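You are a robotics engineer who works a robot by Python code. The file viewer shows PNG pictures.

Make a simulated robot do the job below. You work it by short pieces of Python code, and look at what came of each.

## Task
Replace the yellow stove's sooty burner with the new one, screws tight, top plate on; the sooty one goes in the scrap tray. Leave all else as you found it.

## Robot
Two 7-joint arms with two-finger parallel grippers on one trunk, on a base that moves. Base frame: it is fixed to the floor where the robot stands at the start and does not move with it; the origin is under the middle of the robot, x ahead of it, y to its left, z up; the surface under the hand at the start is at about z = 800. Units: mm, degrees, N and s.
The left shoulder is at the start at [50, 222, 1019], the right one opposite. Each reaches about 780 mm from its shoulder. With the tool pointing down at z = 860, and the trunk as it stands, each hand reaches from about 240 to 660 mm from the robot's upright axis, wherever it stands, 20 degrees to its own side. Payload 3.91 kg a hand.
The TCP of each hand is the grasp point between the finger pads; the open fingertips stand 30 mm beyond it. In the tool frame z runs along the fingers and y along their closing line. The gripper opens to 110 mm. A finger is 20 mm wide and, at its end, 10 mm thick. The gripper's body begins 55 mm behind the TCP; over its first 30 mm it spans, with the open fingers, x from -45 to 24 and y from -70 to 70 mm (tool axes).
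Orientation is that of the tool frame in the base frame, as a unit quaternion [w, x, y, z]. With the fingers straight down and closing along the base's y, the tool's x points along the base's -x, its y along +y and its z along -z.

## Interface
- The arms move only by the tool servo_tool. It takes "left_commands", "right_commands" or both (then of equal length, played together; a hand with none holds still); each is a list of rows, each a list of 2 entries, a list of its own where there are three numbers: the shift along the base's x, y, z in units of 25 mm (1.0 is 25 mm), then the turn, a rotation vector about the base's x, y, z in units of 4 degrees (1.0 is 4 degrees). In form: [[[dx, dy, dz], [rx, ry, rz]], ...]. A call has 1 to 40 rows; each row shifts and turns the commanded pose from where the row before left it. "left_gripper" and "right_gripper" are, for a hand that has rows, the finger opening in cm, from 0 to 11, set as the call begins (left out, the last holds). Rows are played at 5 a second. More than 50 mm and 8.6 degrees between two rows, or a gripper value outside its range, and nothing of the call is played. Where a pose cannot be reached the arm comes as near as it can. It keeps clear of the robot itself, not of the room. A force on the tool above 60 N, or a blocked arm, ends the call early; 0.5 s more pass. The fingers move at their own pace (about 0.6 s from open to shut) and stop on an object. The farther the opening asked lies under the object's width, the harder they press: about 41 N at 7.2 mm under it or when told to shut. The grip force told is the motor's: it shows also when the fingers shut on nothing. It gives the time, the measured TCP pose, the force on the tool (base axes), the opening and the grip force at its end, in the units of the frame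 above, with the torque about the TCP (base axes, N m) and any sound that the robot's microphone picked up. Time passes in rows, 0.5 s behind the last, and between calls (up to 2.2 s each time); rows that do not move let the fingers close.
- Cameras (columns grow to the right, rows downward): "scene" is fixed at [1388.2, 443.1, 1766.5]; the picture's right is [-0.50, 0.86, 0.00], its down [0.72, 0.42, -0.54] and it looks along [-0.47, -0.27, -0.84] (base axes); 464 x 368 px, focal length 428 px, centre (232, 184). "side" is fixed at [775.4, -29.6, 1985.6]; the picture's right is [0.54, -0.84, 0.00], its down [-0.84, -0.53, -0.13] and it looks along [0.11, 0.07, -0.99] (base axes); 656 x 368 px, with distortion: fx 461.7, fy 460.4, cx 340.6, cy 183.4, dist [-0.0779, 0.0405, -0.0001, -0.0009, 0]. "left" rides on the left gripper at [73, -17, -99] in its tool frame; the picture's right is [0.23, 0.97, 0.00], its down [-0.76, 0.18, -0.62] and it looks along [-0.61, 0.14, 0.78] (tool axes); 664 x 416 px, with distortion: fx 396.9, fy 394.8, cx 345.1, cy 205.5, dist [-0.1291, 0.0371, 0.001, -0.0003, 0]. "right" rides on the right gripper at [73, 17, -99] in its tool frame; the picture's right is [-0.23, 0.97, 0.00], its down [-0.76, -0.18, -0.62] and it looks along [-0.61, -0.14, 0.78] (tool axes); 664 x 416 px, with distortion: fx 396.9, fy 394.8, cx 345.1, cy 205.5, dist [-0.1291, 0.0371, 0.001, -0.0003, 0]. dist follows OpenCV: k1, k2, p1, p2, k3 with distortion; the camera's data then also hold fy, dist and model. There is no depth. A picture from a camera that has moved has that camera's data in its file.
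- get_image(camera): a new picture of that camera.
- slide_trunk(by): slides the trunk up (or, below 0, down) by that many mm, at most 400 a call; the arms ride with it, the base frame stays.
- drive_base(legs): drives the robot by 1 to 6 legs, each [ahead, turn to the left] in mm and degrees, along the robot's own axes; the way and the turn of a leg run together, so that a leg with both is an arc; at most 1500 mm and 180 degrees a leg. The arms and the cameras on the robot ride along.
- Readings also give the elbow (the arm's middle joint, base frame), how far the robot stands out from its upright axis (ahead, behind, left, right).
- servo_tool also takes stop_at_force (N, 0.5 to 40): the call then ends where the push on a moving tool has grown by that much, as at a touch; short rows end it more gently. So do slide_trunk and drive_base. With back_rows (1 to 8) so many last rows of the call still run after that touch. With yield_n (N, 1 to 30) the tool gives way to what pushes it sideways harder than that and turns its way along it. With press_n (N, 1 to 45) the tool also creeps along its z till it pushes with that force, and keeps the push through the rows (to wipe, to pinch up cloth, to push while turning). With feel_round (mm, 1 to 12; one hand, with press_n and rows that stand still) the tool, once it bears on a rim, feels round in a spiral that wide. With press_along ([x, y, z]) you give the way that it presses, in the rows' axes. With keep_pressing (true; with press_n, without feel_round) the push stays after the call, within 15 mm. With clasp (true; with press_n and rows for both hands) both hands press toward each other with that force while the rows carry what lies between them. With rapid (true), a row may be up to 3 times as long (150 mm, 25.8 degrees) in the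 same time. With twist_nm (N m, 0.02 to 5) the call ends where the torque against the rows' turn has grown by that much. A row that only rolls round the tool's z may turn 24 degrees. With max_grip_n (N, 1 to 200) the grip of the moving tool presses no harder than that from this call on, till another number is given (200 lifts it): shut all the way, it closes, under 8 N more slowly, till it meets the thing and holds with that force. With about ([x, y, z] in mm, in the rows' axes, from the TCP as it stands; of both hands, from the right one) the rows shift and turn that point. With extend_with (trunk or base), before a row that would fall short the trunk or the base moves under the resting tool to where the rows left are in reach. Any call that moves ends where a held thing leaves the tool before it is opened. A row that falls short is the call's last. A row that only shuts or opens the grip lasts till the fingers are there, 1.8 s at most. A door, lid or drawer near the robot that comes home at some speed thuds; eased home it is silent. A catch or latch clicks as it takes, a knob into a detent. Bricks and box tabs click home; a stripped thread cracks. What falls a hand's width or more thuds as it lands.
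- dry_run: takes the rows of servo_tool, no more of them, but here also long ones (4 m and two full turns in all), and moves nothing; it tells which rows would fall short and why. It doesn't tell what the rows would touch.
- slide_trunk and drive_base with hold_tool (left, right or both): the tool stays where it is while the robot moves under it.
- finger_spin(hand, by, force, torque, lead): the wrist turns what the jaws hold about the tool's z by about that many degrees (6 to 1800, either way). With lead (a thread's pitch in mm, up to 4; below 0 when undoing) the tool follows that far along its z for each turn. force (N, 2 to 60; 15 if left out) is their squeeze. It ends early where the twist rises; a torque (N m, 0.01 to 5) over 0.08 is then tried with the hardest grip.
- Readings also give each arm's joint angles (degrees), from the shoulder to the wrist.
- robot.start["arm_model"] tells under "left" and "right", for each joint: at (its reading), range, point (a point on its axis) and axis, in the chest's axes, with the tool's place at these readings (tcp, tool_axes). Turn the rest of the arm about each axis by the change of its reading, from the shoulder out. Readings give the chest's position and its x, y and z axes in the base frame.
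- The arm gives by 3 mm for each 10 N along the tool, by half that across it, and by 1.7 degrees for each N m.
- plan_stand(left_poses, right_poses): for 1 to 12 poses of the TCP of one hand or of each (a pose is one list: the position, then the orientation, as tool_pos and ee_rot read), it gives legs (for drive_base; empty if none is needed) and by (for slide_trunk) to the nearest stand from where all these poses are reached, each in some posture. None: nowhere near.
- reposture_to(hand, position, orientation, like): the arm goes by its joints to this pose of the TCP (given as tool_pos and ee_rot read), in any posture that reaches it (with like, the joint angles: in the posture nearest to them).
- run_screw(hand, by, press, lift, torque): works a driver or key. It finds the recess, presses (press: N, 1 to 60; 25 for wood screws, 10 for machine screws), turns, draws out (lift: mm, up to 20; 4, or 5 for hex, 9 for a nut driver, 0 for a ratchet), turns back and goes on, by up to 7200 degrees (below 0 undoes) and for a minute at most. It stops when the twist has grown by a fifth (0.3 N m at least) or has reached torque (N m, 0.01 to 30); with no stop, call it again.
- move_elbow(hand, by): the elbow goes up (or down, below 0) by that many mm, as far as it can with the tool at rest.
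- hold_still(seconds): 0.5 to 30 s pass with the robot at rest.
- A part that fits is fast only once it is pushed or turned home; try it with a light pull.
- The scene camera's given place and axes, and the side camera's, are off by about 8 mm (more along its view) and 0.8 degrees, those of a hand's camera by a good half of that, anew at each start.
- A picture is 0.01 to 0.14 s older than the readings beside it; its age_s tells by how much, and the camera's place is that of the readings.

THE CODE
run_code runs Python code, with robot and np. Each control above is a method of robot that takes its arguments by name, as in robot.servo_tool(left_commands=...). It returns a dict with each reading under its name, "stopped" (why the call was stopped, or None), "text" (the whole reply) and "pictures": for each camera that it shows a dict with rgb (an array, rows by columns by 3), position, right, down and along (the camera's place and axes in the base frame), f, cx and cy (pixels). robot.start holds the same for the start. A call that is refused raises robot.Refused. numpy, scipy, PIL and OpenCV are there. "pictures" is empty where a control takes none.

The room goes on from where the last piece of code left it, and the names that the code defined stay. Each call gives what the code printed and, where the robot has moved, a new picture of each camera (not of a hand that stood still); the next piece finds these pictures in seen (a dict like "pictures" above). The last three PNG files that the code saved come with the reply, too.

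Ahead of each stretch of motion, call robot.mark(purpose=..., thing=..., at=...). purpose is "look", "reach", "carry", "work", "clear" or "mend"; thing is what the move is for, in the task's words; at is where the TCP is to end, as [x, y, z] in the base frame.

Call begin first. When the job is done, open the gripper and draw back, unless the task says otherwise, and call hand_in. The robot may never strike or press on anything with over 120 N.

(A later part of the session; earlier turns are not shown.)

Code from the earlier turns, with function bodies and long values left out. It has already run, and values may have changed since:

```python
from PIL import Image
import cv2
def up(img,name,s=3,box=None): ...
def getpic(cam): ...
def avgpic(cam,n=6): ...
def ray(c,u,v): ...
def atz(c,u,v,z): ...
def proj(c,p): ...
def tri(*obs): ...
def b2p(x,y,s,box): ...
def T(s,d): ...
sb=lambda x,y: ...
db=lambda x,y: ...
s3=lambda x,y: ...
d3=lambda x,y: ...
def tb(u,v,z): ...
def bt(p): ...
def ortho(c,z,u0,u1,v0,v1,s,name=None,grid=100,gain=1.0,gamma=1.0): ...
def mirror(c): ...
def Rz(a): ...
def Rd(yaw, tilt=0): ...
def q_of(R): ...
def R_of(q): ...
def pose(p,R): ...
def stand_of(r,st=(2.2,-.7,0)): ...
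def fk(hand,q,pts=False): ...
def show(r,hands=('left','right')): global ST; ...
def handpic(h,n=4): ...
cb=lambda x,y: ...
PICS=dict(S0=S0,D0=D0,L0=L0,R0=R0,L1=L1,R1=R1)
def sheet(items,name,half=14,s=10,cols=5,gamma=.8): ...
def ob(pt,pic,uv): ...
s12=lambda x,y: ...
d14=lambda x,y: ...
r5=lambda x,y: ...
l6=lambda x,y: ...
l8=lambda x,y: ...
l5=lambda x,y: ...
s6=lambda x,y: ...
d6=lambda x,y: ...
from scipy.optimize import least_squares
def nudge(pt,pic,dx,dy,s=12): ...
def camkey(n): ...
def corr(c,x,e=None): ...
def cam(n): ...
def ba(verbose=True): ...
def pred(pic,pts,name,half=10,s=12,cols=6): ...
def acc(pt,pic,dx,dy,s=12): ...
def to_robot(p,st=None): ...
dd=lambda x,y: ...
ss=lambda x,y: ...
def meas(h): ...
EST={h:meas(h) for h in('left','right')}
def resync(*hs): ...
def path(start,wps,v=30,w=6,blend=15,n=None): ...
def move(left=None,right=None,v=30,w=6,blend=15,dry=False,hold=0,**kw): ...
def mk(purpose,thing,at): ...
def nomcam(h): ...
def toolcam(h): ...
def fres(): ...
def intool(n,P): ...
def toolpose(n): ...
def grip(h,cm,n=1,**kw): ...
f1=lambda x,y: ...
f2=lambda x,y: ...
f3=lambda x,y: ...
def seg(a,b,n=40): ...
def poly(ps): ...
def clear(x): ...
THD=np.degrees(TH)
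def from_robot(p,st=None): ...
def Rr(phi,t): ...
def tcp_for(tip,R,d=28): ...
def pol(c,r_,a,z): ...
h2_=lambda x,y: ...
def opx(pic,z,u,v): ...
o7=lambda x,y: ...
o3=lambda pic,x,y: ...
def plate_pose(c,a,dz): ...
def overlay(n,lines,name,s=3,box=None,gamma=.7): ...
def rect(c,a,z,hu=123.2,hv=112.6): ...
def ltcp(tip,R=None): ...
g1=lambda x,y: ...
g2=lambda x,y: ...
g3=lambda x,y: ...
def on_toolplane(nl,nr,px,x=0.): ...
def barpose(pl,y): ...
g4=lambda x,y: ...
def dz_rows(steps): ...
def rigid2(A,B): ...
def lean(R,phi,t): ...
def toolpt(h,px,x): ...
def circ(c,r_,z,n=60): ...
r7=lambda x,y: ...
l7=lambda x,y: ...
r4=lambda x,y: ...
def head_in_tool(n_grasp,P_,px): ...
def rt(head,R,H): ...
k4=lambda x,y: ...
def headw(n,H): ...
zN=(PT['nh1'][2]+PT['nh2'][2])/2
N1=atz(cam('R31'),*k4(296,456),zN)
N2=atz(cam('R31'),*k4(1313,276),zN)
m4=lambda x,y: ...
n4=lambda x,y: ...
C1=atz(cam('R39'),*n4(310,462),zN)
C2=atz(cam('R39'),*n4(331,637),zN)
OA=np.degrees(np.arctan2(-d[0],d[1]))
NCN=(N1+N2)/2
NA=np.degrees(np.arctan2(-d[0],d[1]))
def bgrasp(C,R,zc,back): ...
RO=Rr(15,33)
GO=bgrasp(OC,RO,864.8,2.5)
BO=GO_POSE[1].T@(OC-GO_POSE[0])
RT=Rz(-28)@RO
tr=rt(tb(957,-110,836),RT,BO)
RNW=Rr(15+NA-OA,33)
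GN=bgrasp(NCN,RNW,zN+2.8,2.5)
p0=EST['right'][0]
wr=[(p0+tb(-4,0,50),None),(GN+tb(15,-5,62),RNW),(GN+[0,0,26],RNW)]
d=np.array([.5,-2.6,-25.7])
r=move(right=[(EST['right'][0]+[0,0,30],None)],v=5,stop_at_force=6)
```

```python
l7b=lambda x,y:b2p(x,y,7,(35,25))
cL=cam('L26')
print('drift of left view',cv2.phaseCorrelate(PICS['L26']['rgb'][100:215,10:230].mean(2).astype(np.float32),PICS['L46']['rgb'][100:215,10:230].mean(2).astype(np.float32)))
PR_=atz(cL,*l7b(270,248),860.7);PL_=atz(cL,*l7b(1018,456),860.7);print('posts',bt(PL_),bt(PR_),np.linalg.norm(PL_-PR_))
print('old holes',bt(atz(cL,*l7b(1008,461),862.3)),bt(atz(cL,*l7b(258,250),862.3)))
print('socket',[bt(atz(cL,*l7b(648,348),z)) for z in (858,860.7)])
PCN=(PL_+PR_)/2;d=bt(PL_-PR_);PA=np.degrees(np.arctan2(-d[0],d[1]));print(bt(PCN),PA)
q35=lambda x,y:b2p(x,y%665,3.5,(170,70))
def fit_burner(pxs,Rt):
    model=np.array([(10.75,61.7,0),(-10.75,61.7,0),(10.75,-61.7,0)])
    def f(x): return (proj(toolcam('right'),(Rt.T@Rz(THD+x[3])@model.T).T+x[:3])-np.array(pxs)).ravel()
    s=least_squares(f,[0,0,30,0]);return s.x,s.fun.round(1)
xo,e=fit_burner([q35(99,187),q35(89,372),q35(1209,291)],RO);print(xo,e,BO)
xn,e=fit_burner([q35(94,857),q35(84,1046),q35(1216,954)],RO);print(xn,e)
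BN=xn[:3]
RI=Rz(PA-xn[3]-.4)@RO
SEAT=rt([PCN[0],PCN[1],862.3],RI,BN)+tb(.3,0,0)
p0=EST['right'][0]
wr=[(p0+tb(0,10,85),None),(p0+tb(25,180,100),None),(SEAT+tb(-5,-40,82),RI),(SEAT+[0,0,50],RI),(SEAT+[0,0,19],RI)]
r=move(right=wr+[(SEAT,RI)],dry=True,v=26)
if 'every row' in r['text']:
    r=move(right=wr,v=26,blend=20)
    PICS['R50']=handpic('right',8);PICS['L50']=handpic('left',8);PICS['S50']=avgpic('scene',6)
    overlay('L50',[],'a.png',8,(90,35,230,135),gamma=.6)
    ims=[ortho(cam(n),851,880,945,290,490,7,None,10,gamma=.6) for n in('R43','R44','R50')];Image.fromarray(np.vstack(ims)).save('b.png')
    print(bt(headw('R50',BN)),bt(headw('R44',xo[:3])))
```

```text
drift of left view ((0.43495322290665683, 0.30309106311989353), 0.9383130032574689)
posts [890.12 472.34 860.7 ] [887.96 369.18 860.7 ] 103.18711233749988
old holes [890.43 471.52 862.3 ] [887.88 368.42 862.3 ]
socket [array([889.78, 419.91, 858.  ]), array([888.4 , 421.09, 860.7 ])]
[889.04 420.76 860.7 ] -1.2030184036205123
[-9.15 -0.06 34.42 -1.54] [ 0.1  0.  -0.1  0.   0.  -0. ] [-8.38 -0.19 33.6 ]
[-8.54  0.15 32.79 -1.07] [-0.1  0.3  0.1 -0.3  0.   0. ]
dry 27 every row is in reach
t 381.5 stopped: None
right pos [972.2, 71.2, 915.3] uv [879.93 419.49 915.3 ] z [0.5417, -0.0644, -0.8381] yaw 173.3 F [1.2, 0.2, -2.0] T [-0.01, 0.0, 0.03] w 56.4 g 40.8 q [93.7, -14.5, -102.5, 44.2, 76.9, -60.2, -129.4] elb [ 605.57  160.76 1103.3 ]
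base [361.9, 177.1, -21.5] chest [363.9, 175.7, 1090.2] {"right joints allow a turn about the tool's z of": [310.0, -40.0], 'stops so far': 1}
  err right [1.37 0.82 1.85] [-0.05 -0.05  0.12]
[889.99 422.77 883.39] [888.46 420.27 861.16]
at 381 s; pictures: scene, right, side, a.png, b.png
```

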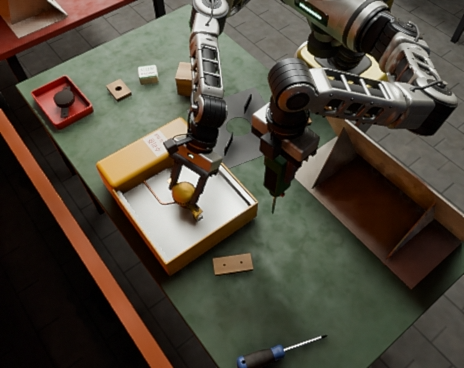

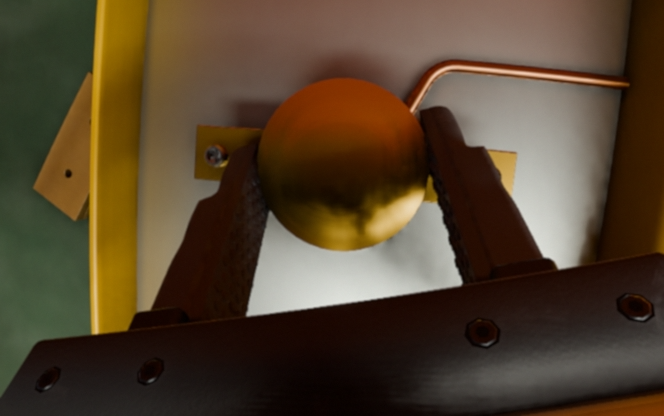

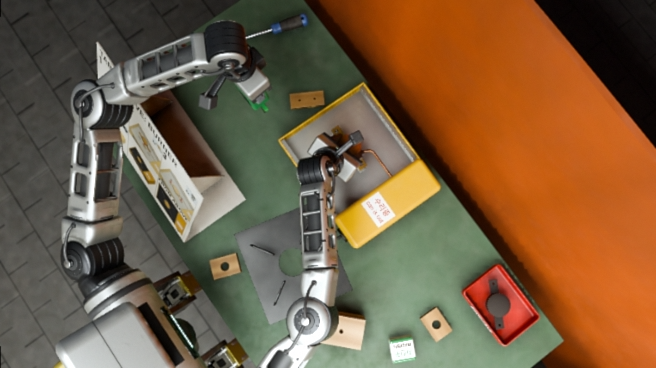

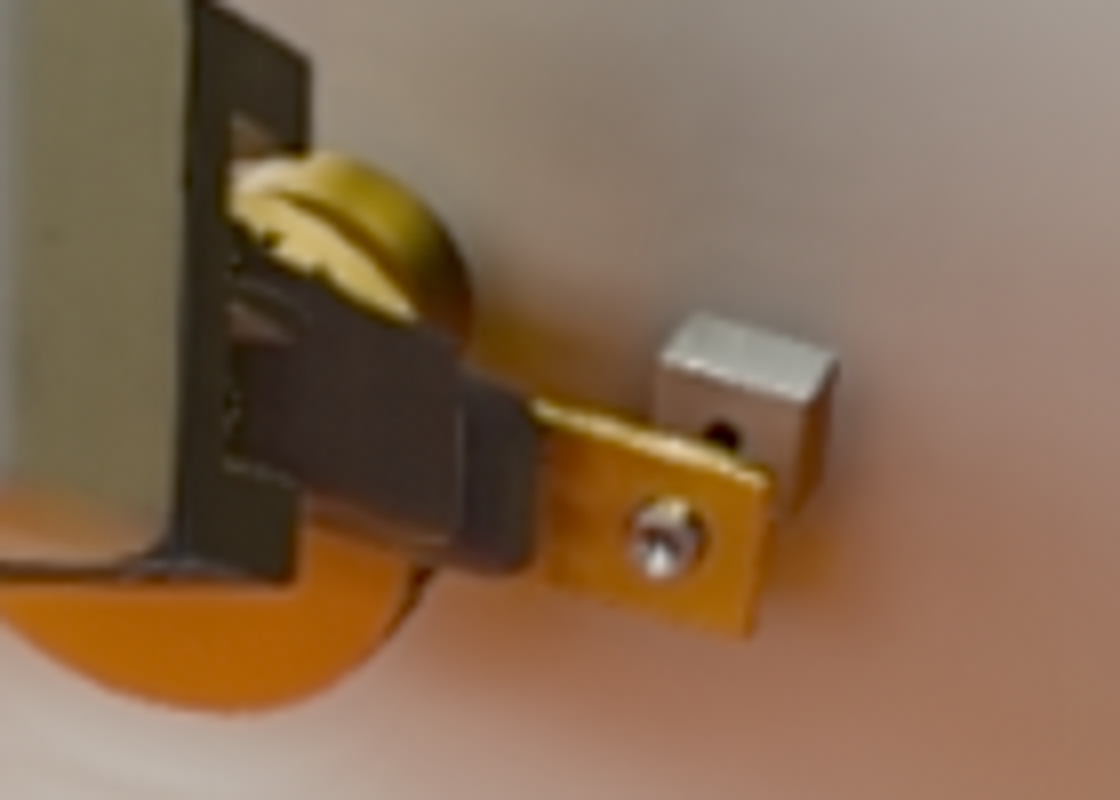

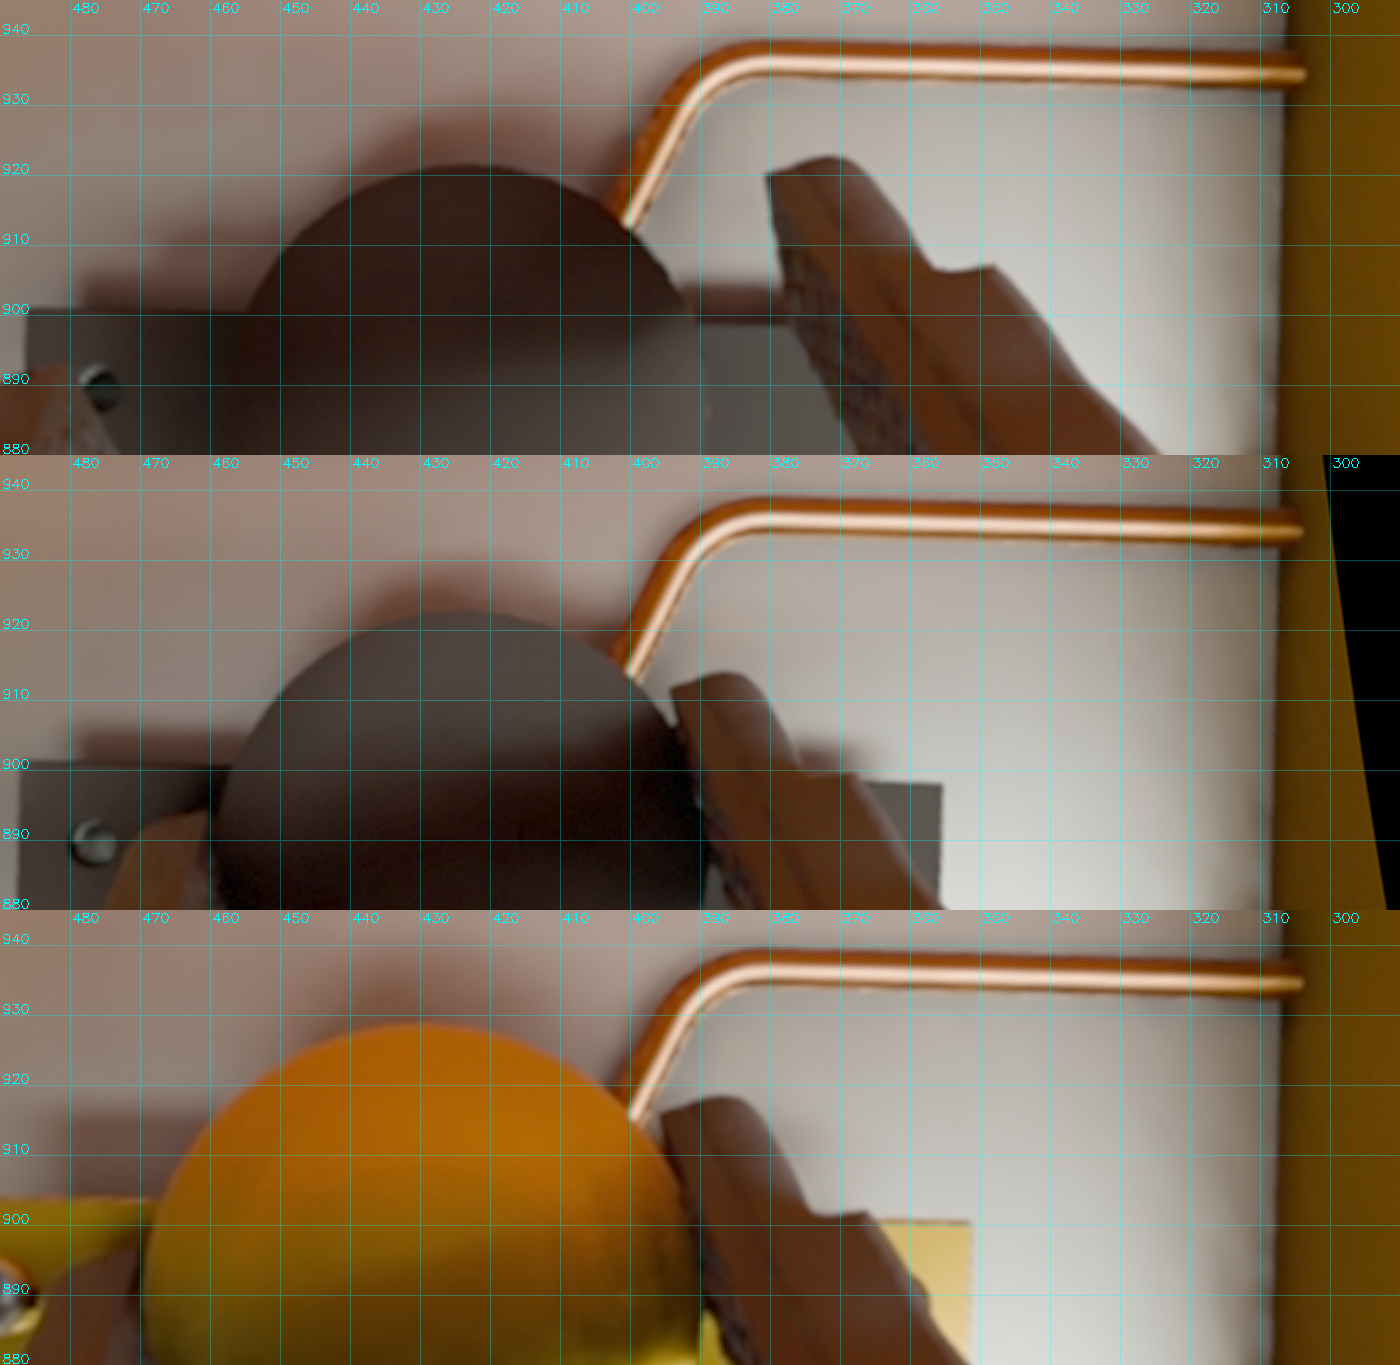

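```python
l8b=lambda x,y:b2p(x,y,8,(90,35))
print([bt(atz(cL,*l8b(*p),883)) for p in [(772,478),(751,640)]],'old',[bt(atz(cL,*l7b(*p),862.3)) for p in [(1092,407),(1073,548)]])
p0,R0_=EST['right'];c0=p0+R0_@BN;R1_=Rz(-.35)@R0_
c1=c0+tb(-1.,-1.7,0)
r=move(right=[(rt(c1+[0,0,-3],R1_,BN),R1_),(rt(c1+[0,0,-11],R1_,BN),R1_)],v=2,blend=0,stop_at_force=3,hold=2)
PICS['R51']=handpic('right',8);PICS['L51']=handpic('left',8)
overlay('L51',[],'a.png',8,(90,35,230,135),gamma=.6)
ims=[ortho(cam(n),851,870,945,290,490,7,None,10,gamma=.6) for n in('R44','R51')];Image.fromarray(np.vstack(ims)).save('b.png')
print(bt(headw('R51',BN)))
def pipe_shift(n,ref='R44'):
    a,b=[ortho(cam(k),851,922,944,330,403,7,None,0,gamma=.6).astype(np.float32) for k in(ref,n)]
    f=lambda im:cv2.GaussianBlur(im[...,0]-im[...,2],(0,0),1.5)[:,45:]
    W=np.eye(2,3,dtype=np.float32);cc,W=cv2.findTransformECC(f(a),f(b),W,cv2.MOTION_TRANSLATION,(3,100,1e-6),None,1)
    return np.array([-W[1,2],-W[0,2]])/7,cc
print(pipe_shift('R50'),pipe_shift('R51'))
```

```text
[array([881.55, 484.69, 883.  ]), array([902.84, 484.01, 883.  ])] old [array([879.29, 482.11, 862.3 ]), array([900.97, 481.47, 862.3 ])]
t 383.7 stopped: None
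right pos [969.8, 70.4, 902.4] uv [877.98 417.87 902.4 ] z [0.5398, -0.0673, -0.8391] yaw 173.0 F [0.7, 0.5, -1.9] T [-0.02, 0.04, -0.03] w 56.4 g 40.8 q [92.4, -14.3, -103.2, 44.7, 75.7, -59.4, -128.0] elb [ 603.74  161.87 1096.3 ]
base [361.9, 177.1, -21.5] chest [363.9, 175.7, 1090.2] {'left_mean force': [-0.15, 0.3, -3.04], 'right_mean force': [0.25, -0.13, -1.3], "right joints allow a turn about the tool's z of": [310.0, -40.0], 'stops so far': 1}
  err right [ 0.1   0.93 -0.6 ] [-0.07  0.07  0.18]
[888.84 421.01 869.95]
(array([0.49, 0.24], dtype=float32), 0.9937848566770102) (array([0.34, 0.27], dtype=float32), 0.9975749475525286)
at 384 s; pictures: scene, right, side, a.png, b.png
```

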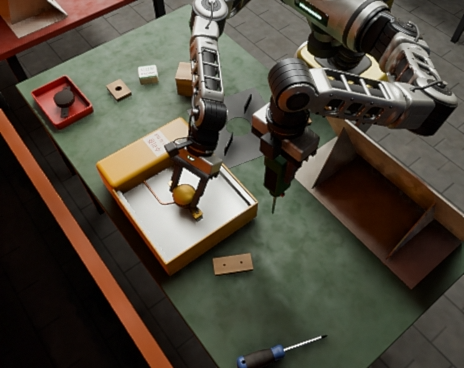

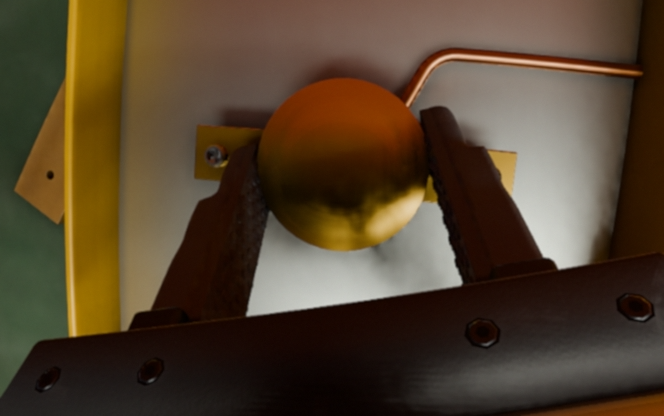

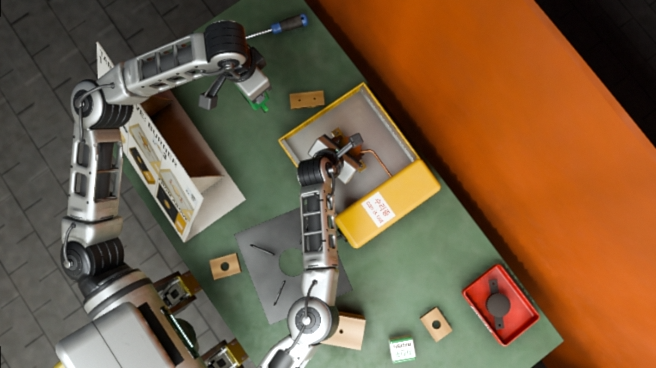

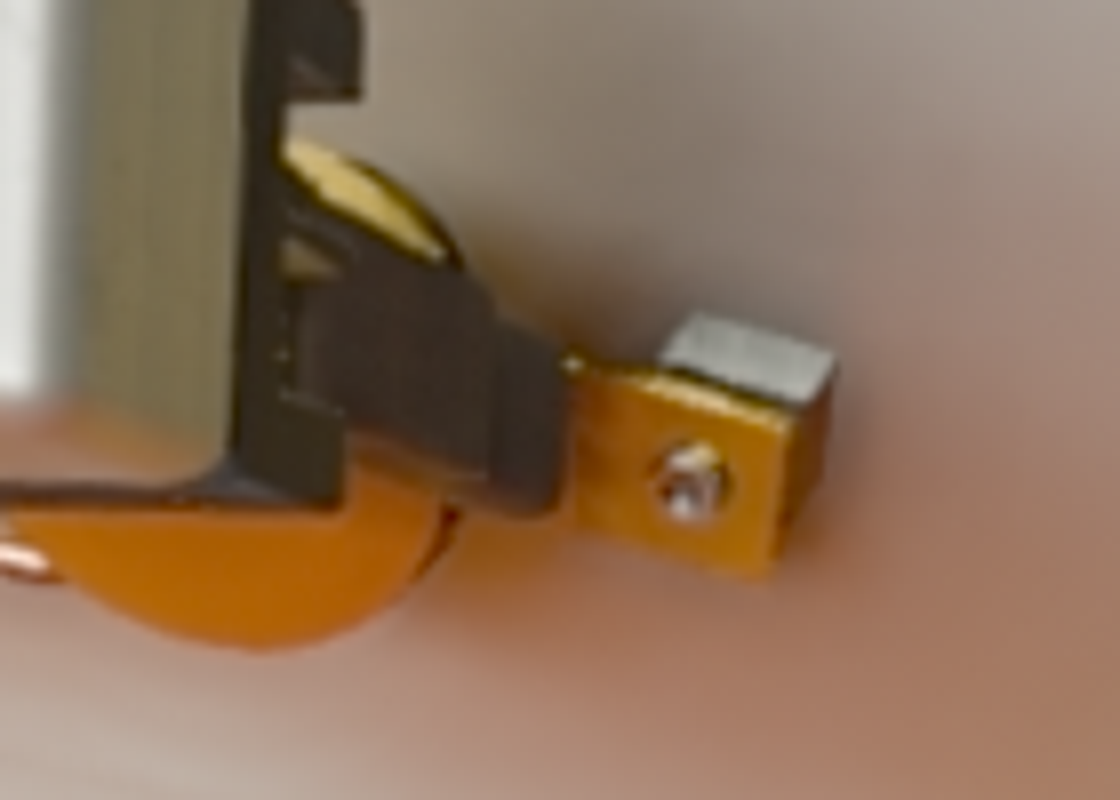

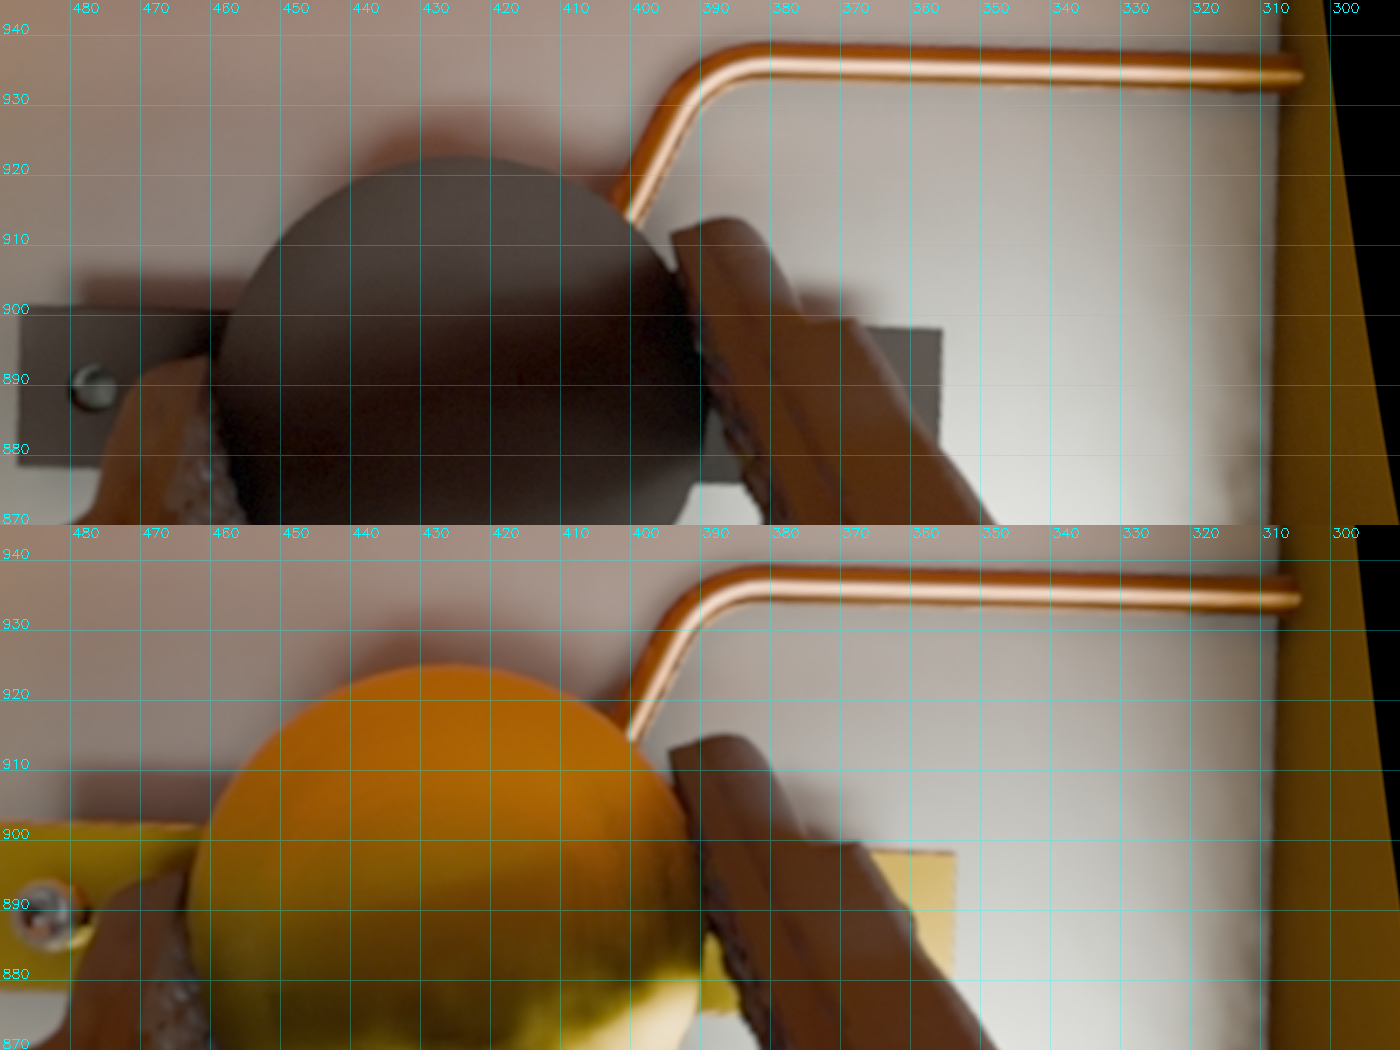

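```python
import inspect
p,R=EST['right']
mk('carry','new burner',p+[0,0,-8])
r=move(right=[(p+np.array([0,0,-9.0]),None)],v=1.0,stop_at_force=4.5)
PICS['R52']=handpic('right');PICS['L52']=handpic('left');PICS['D52']=avgpic('side');PICS['S52']=avgpic('scene')
```

```text
t 386.3 stopped: None
right pos [968.6, 71.7, 893.2] uv [876.39 418.65 893.2 ] z [0.5425, -0.0711, -0.837] yaw 172.7 F [0.0, -0.1, 0.3] T [0.05, -0.06, -0.03] w 56.4 g 40.7 q [91.5, -14.4, -103.6, 44.7, 74.9, -58.7, -127.4] elb [ 604.51  160.45 1092.4 ]
base [361.9, 177.1, -21.5] chest [363.7, 175.7, 1090.2] {"right joints allow a turn about the tool's z of": [310.0, -40.0], 'stops so far': 1}
  err right [-1.13  1.95 -0.62] [-0.08 -0.17 -0.23]
at 386 s; pictures: scene, right, side
```

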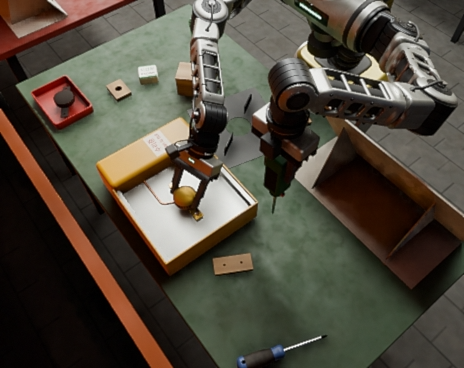

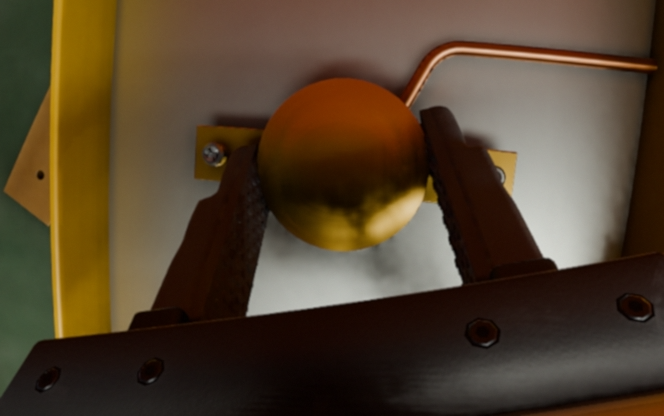

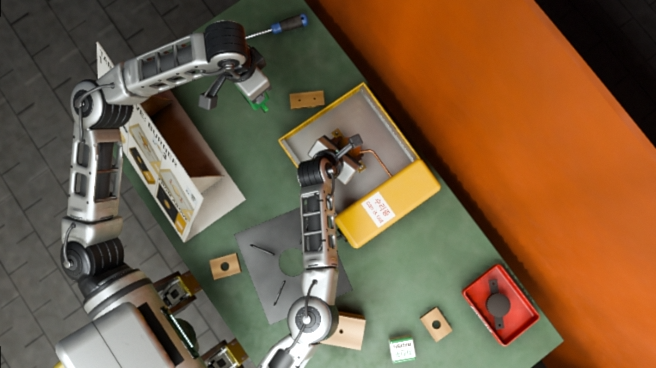

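```python
def crop(n,box,s,g=.7):
    im=Image.fromarray((255*(np.clip(PICS[n]['rgb'],0,255)/255)**g).astype(np.uint8)).crop(box)
    return np.array(im.resize((im.width*s,im.height*s),Image.BICUBIC))
a=np.hstack([crop('R51',(180,110,260,190),7),crop('R52',(180,110,260,190),7)])
b=np.hstack([crop('R51',(460,130,540,210),7),crop('R52',(460,130,540,210),7)])
Image.fromarray(np.vstack([a,b])).save('a.png')
print([k for k in PICS if k.endswith('51') or k.endswith('50')])
px=proj(cam('L52'),tb(888.5,420.7,862));print(px)
px=np.ravel(px)
box=(int(px[0])-90,int(px[1])-70,int(px[0])+90,int(px[1])+70)
Image.fromarray(np.hstack([crop('L51',box,4),crop('L52',box,4)])).save('b.png')
p,R=meas('right');print(bt(p+R@BN))
p,R=EST['right'];print(bt(p+R@BN))
```

```text
['R50', 'L50', 'S50', 'R51', 'L51']
[125.96  76.5 ]
[886.91 421.06 861.08]
[888.07 420.11 861.5 ]
at 386 s; pictures: a.png, b.png
```

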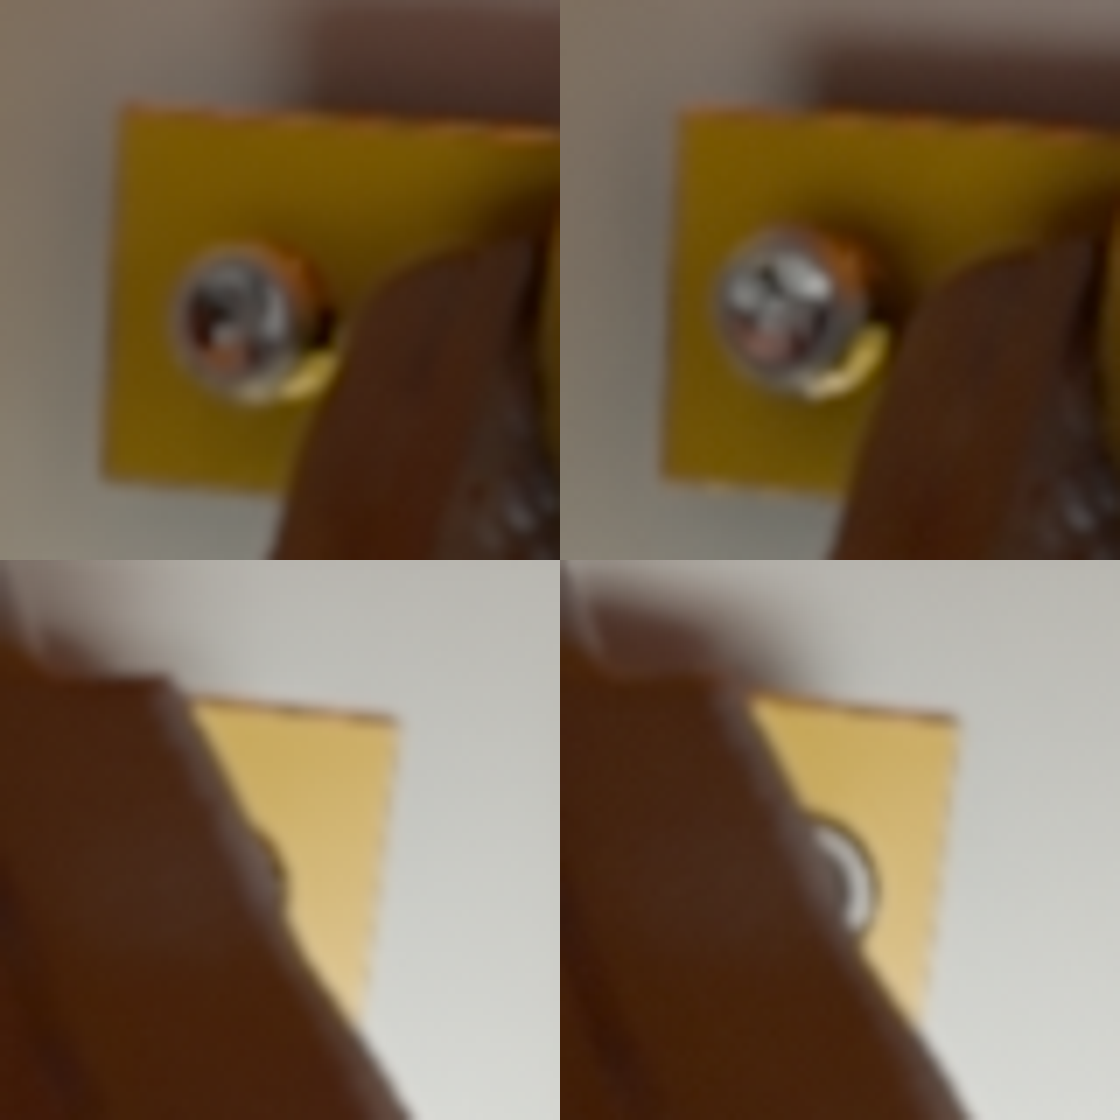

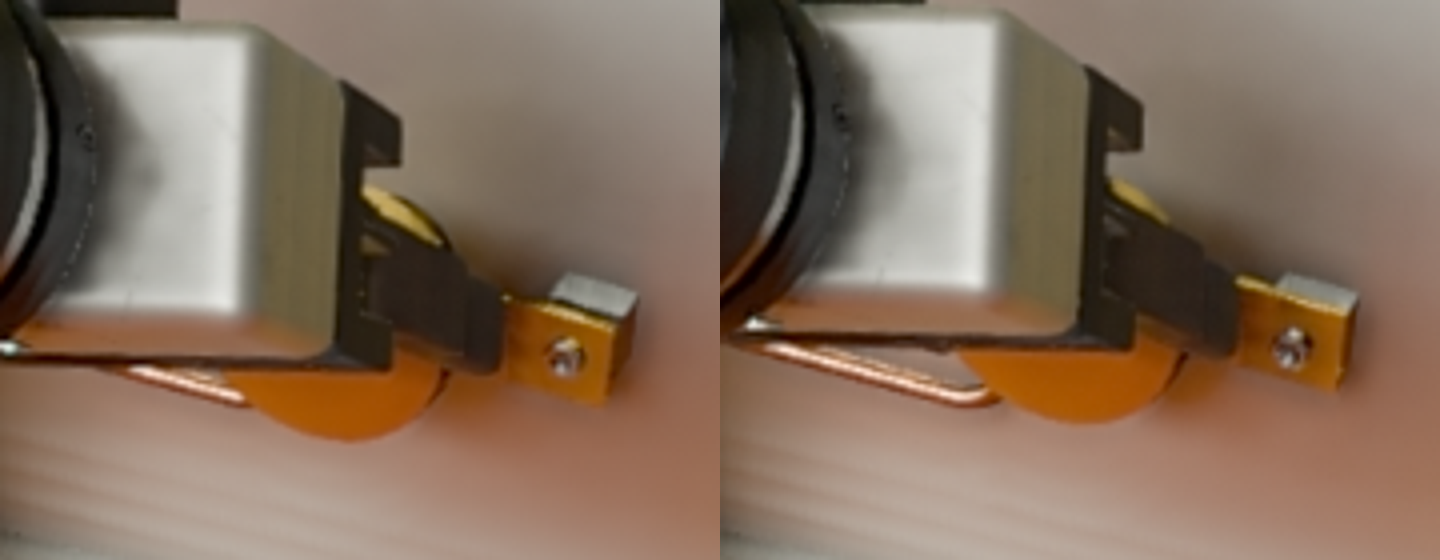

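```python
p,R=EST['right']
r=move(right=[(p+np.array([0,0,-2.5]),None)],v=0.5,stop_at_force=3.5,hold=2)
print(r['text'][:600])
PICS['R53']=handpic('right');PICS['L53']=handpic('left')
a=np.hstack([crop('R52',(180,110,260,190),7),crop('R53',(180,110,260,190),7)])
b=np.hstack([crop('R52',(460,130,540,210),7),crop('R53',(460,130,540,210),7)])
Image.fromarray(np.vstack([a,b])).save('a.png')
p,R=meas('right');print(bt(p+R@BN))
for z in (865,867,869,871,875): print(z,proj(cam('R53'),tb(890.1,472.3,z)),proj(cam('R53'),tb(887.9,369,z)))
```

```text
t 387.9 stopped: stopped in row 6 (right hand): the force on the tool changed by as much as was asked; the commanded pose now lies on the row's line, as far along as the tool got
right pos [968.3, 71.5, 893.1] uv [876.18 418.35 893.1 ] z [0.5427, -0.0691, -0.8371] yaw 172.7 F [-0.5, -0.4, 0.9] T [0.08, -0.06, 0.01] w 56.4 g 41.1 q [91.5, -14.2, -103.5, 45.0, 74.8, -58.7, -127.3] elb [ 607.25  161.41 1094.  ]
base [361.9, 177.1, -21.5] chest [363.6, 175.7, 1090.1] {"right joints allow a turn about the tool's z of": [310.0, -40.0], 'stops so far': 1, 'stopped in row 6 (right hand)': "the force on the tool changed by as much as was asked; the commanded pose now lies on the row's line, as far along as the tool got"}
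  err right [-1.09  1.16  1.96] [ 0.06 -0.12 -0.13]
time_s: 387.9
left_tool_pos: [940.2, 281.6, 1116.1]
left_ee_rot: [0.0, 0.141, 0.99, -0.001]
left_ft_force: [-0.4, -0.4, -3.7]
left_torque: [0.02, 0.0, 0.0]
left_gripper_width: 41.7
left_grip_force: 40.7
left_joint angles: [114.9, 44.7, -88.6, 69.6, -79.2, 113.7, -146.9]
left_elbow: [755.7, 468.1, 1183.4]
right_tool_pos: [968.3, 71.5, 893.1]
right_ee_rot: [0.018, 0.957, -0.061, 0.285]
right_ft_force: [-0.5, -0.4, 0.9]
right_torque: [0.08, -0.06, 0.01]
right_gripper_width: 56.4
right_grip_force: 41.1
right_joint angles: [91.5, -14.2, -103.5, 45.0, 74.8, -58.7, -127.3]
right_elbow: [624.4, -70.2,
[886.69 420.83 860.98]
865 [215.75 149.94] [490.88 172.12]
867 [213.46 149.85] [492.23 172.32]
869 [211.11 149.76] [493.61 172.52]
871 [208.7  149.67] [495.04 172.74]
875 [203.7  149.48] [498.01 173.18]
at 388 s; pictures: scene, side, a.png
```

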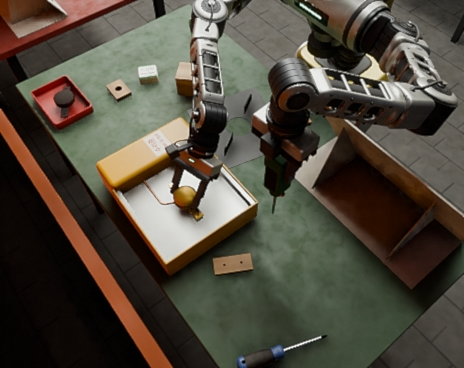

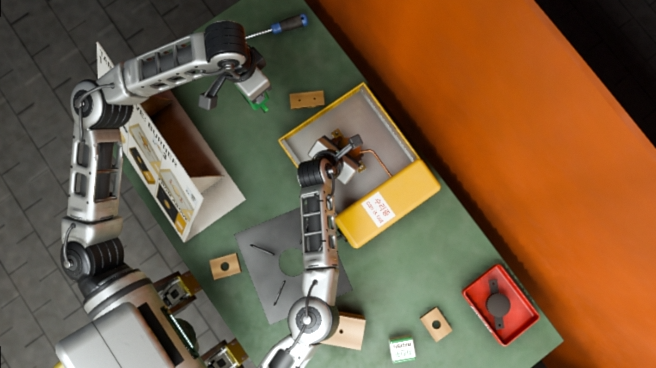

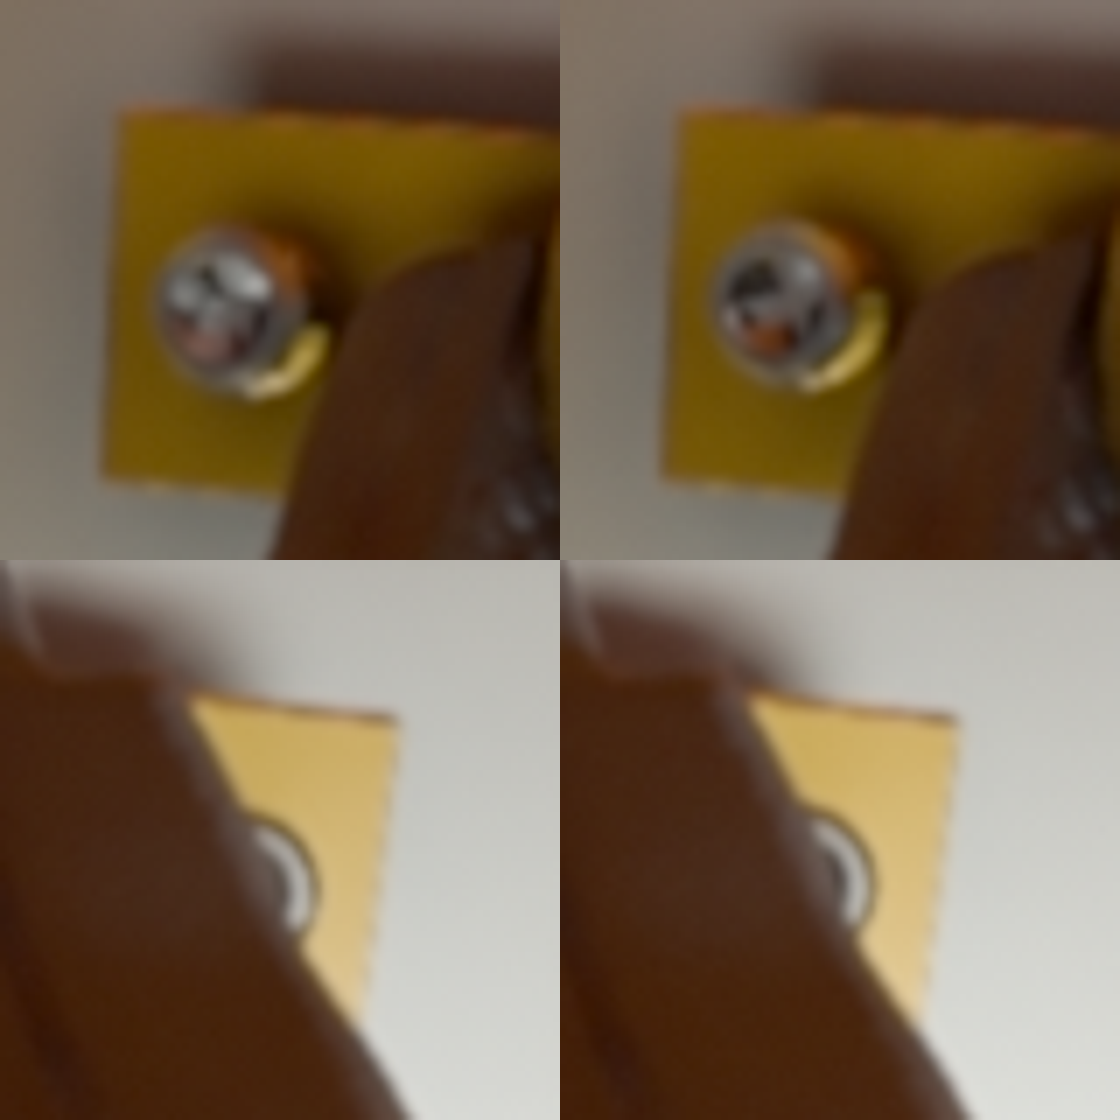

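```python
p,R=meas('right')
mk('clear','new burner',p+[0,0,100])
r=grip('right',6.6,3)
PICS['R54']=handpic('right')
a=np.hstack([crop('R53',(180,110,260,190),7),crop('R54',(180,110,260,190),7)])
print(r['right_ft_force'],r['right_gripper_width'])
if r['right_gripper_width']>62 and np.linalg.norm(r['right_ft_force'])<3:
    r=robot.slide_trunk(by=100,hold_tool='left');show(r);resync()
PICS['R55']=handpic('right');PICS['L55']=handpic('left');PICS['D55']=avgpic('side');PICS['S55']=avgpic('scene')
Image.fromarray(crop('L55',(20,0,240,160),5)).save('b.png')
Image.fromarray(crop('R55',(180,150,520,340),4)).save('a.png')
```

```text
t 388.9 stopped: None
right pos [967.9, 70.8, 892.5] uv [876.07 417.55 892.5 ] z [0.5427, -0.0691, -0.8371] yaw 172.7 F [0.1, -0.7, -0.2] T [0.02, -0.01, -0.01] w 65.6 g 0.0 q [91.5, -13.9, -103.5, 45.5, 74.7, -58.7, -127.0] elb [ 605.33  160.55 1090.4 ]
base [361.9, 177.1, -21.5] chest [363.7, 175.7, 1090.2] {'left_mean force': [0.19, 0.2, -3.68], 'right_mean force': [0.15, 0.19, 0.65], "right joints allow a turn about the tool's z of": [310.0, -40.0], 'stops so far': 1}
[0.1, -0.7, -0.2] 65.6
t 391.2 stopped: None
left pos [940.8, 282.3, 1114.7] uv [ 773.99  604.76 1114.7 ] z [0.002, -0.0003, -1.0] yaw -16.2 F [0.1, -0.1, -3.1] T [-0.02, 0.02, 0.03] w 41.7 g 41.1 q [105.3, 51.2, -91.1, 81.3, -82.0, 102.0, -143.4] elb [ 525.7   731.75 1244.3 ]
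right pos [969.1, 70.5, 992.7] uv [877.29 417.71 992.7 ] z [0.5427, -0.0691, -0.8371] yaw 172.7 F [-0.2, 0.3, 0.5] T [-0.01, 0.03, 0.03] w 65.6 g 0.0 q [91.5, -14.2, -103.5, 45.1, 74.9, -58.7, -127.3] elb [ 608.82  159.02 1190.5 ]
base [361.9, 177.1, -21.5] chest [365.2, 176.8, 1189.8] {'stops so far': 1}
at 391 s; pictures: scene, right, side, b.png, a.png
```

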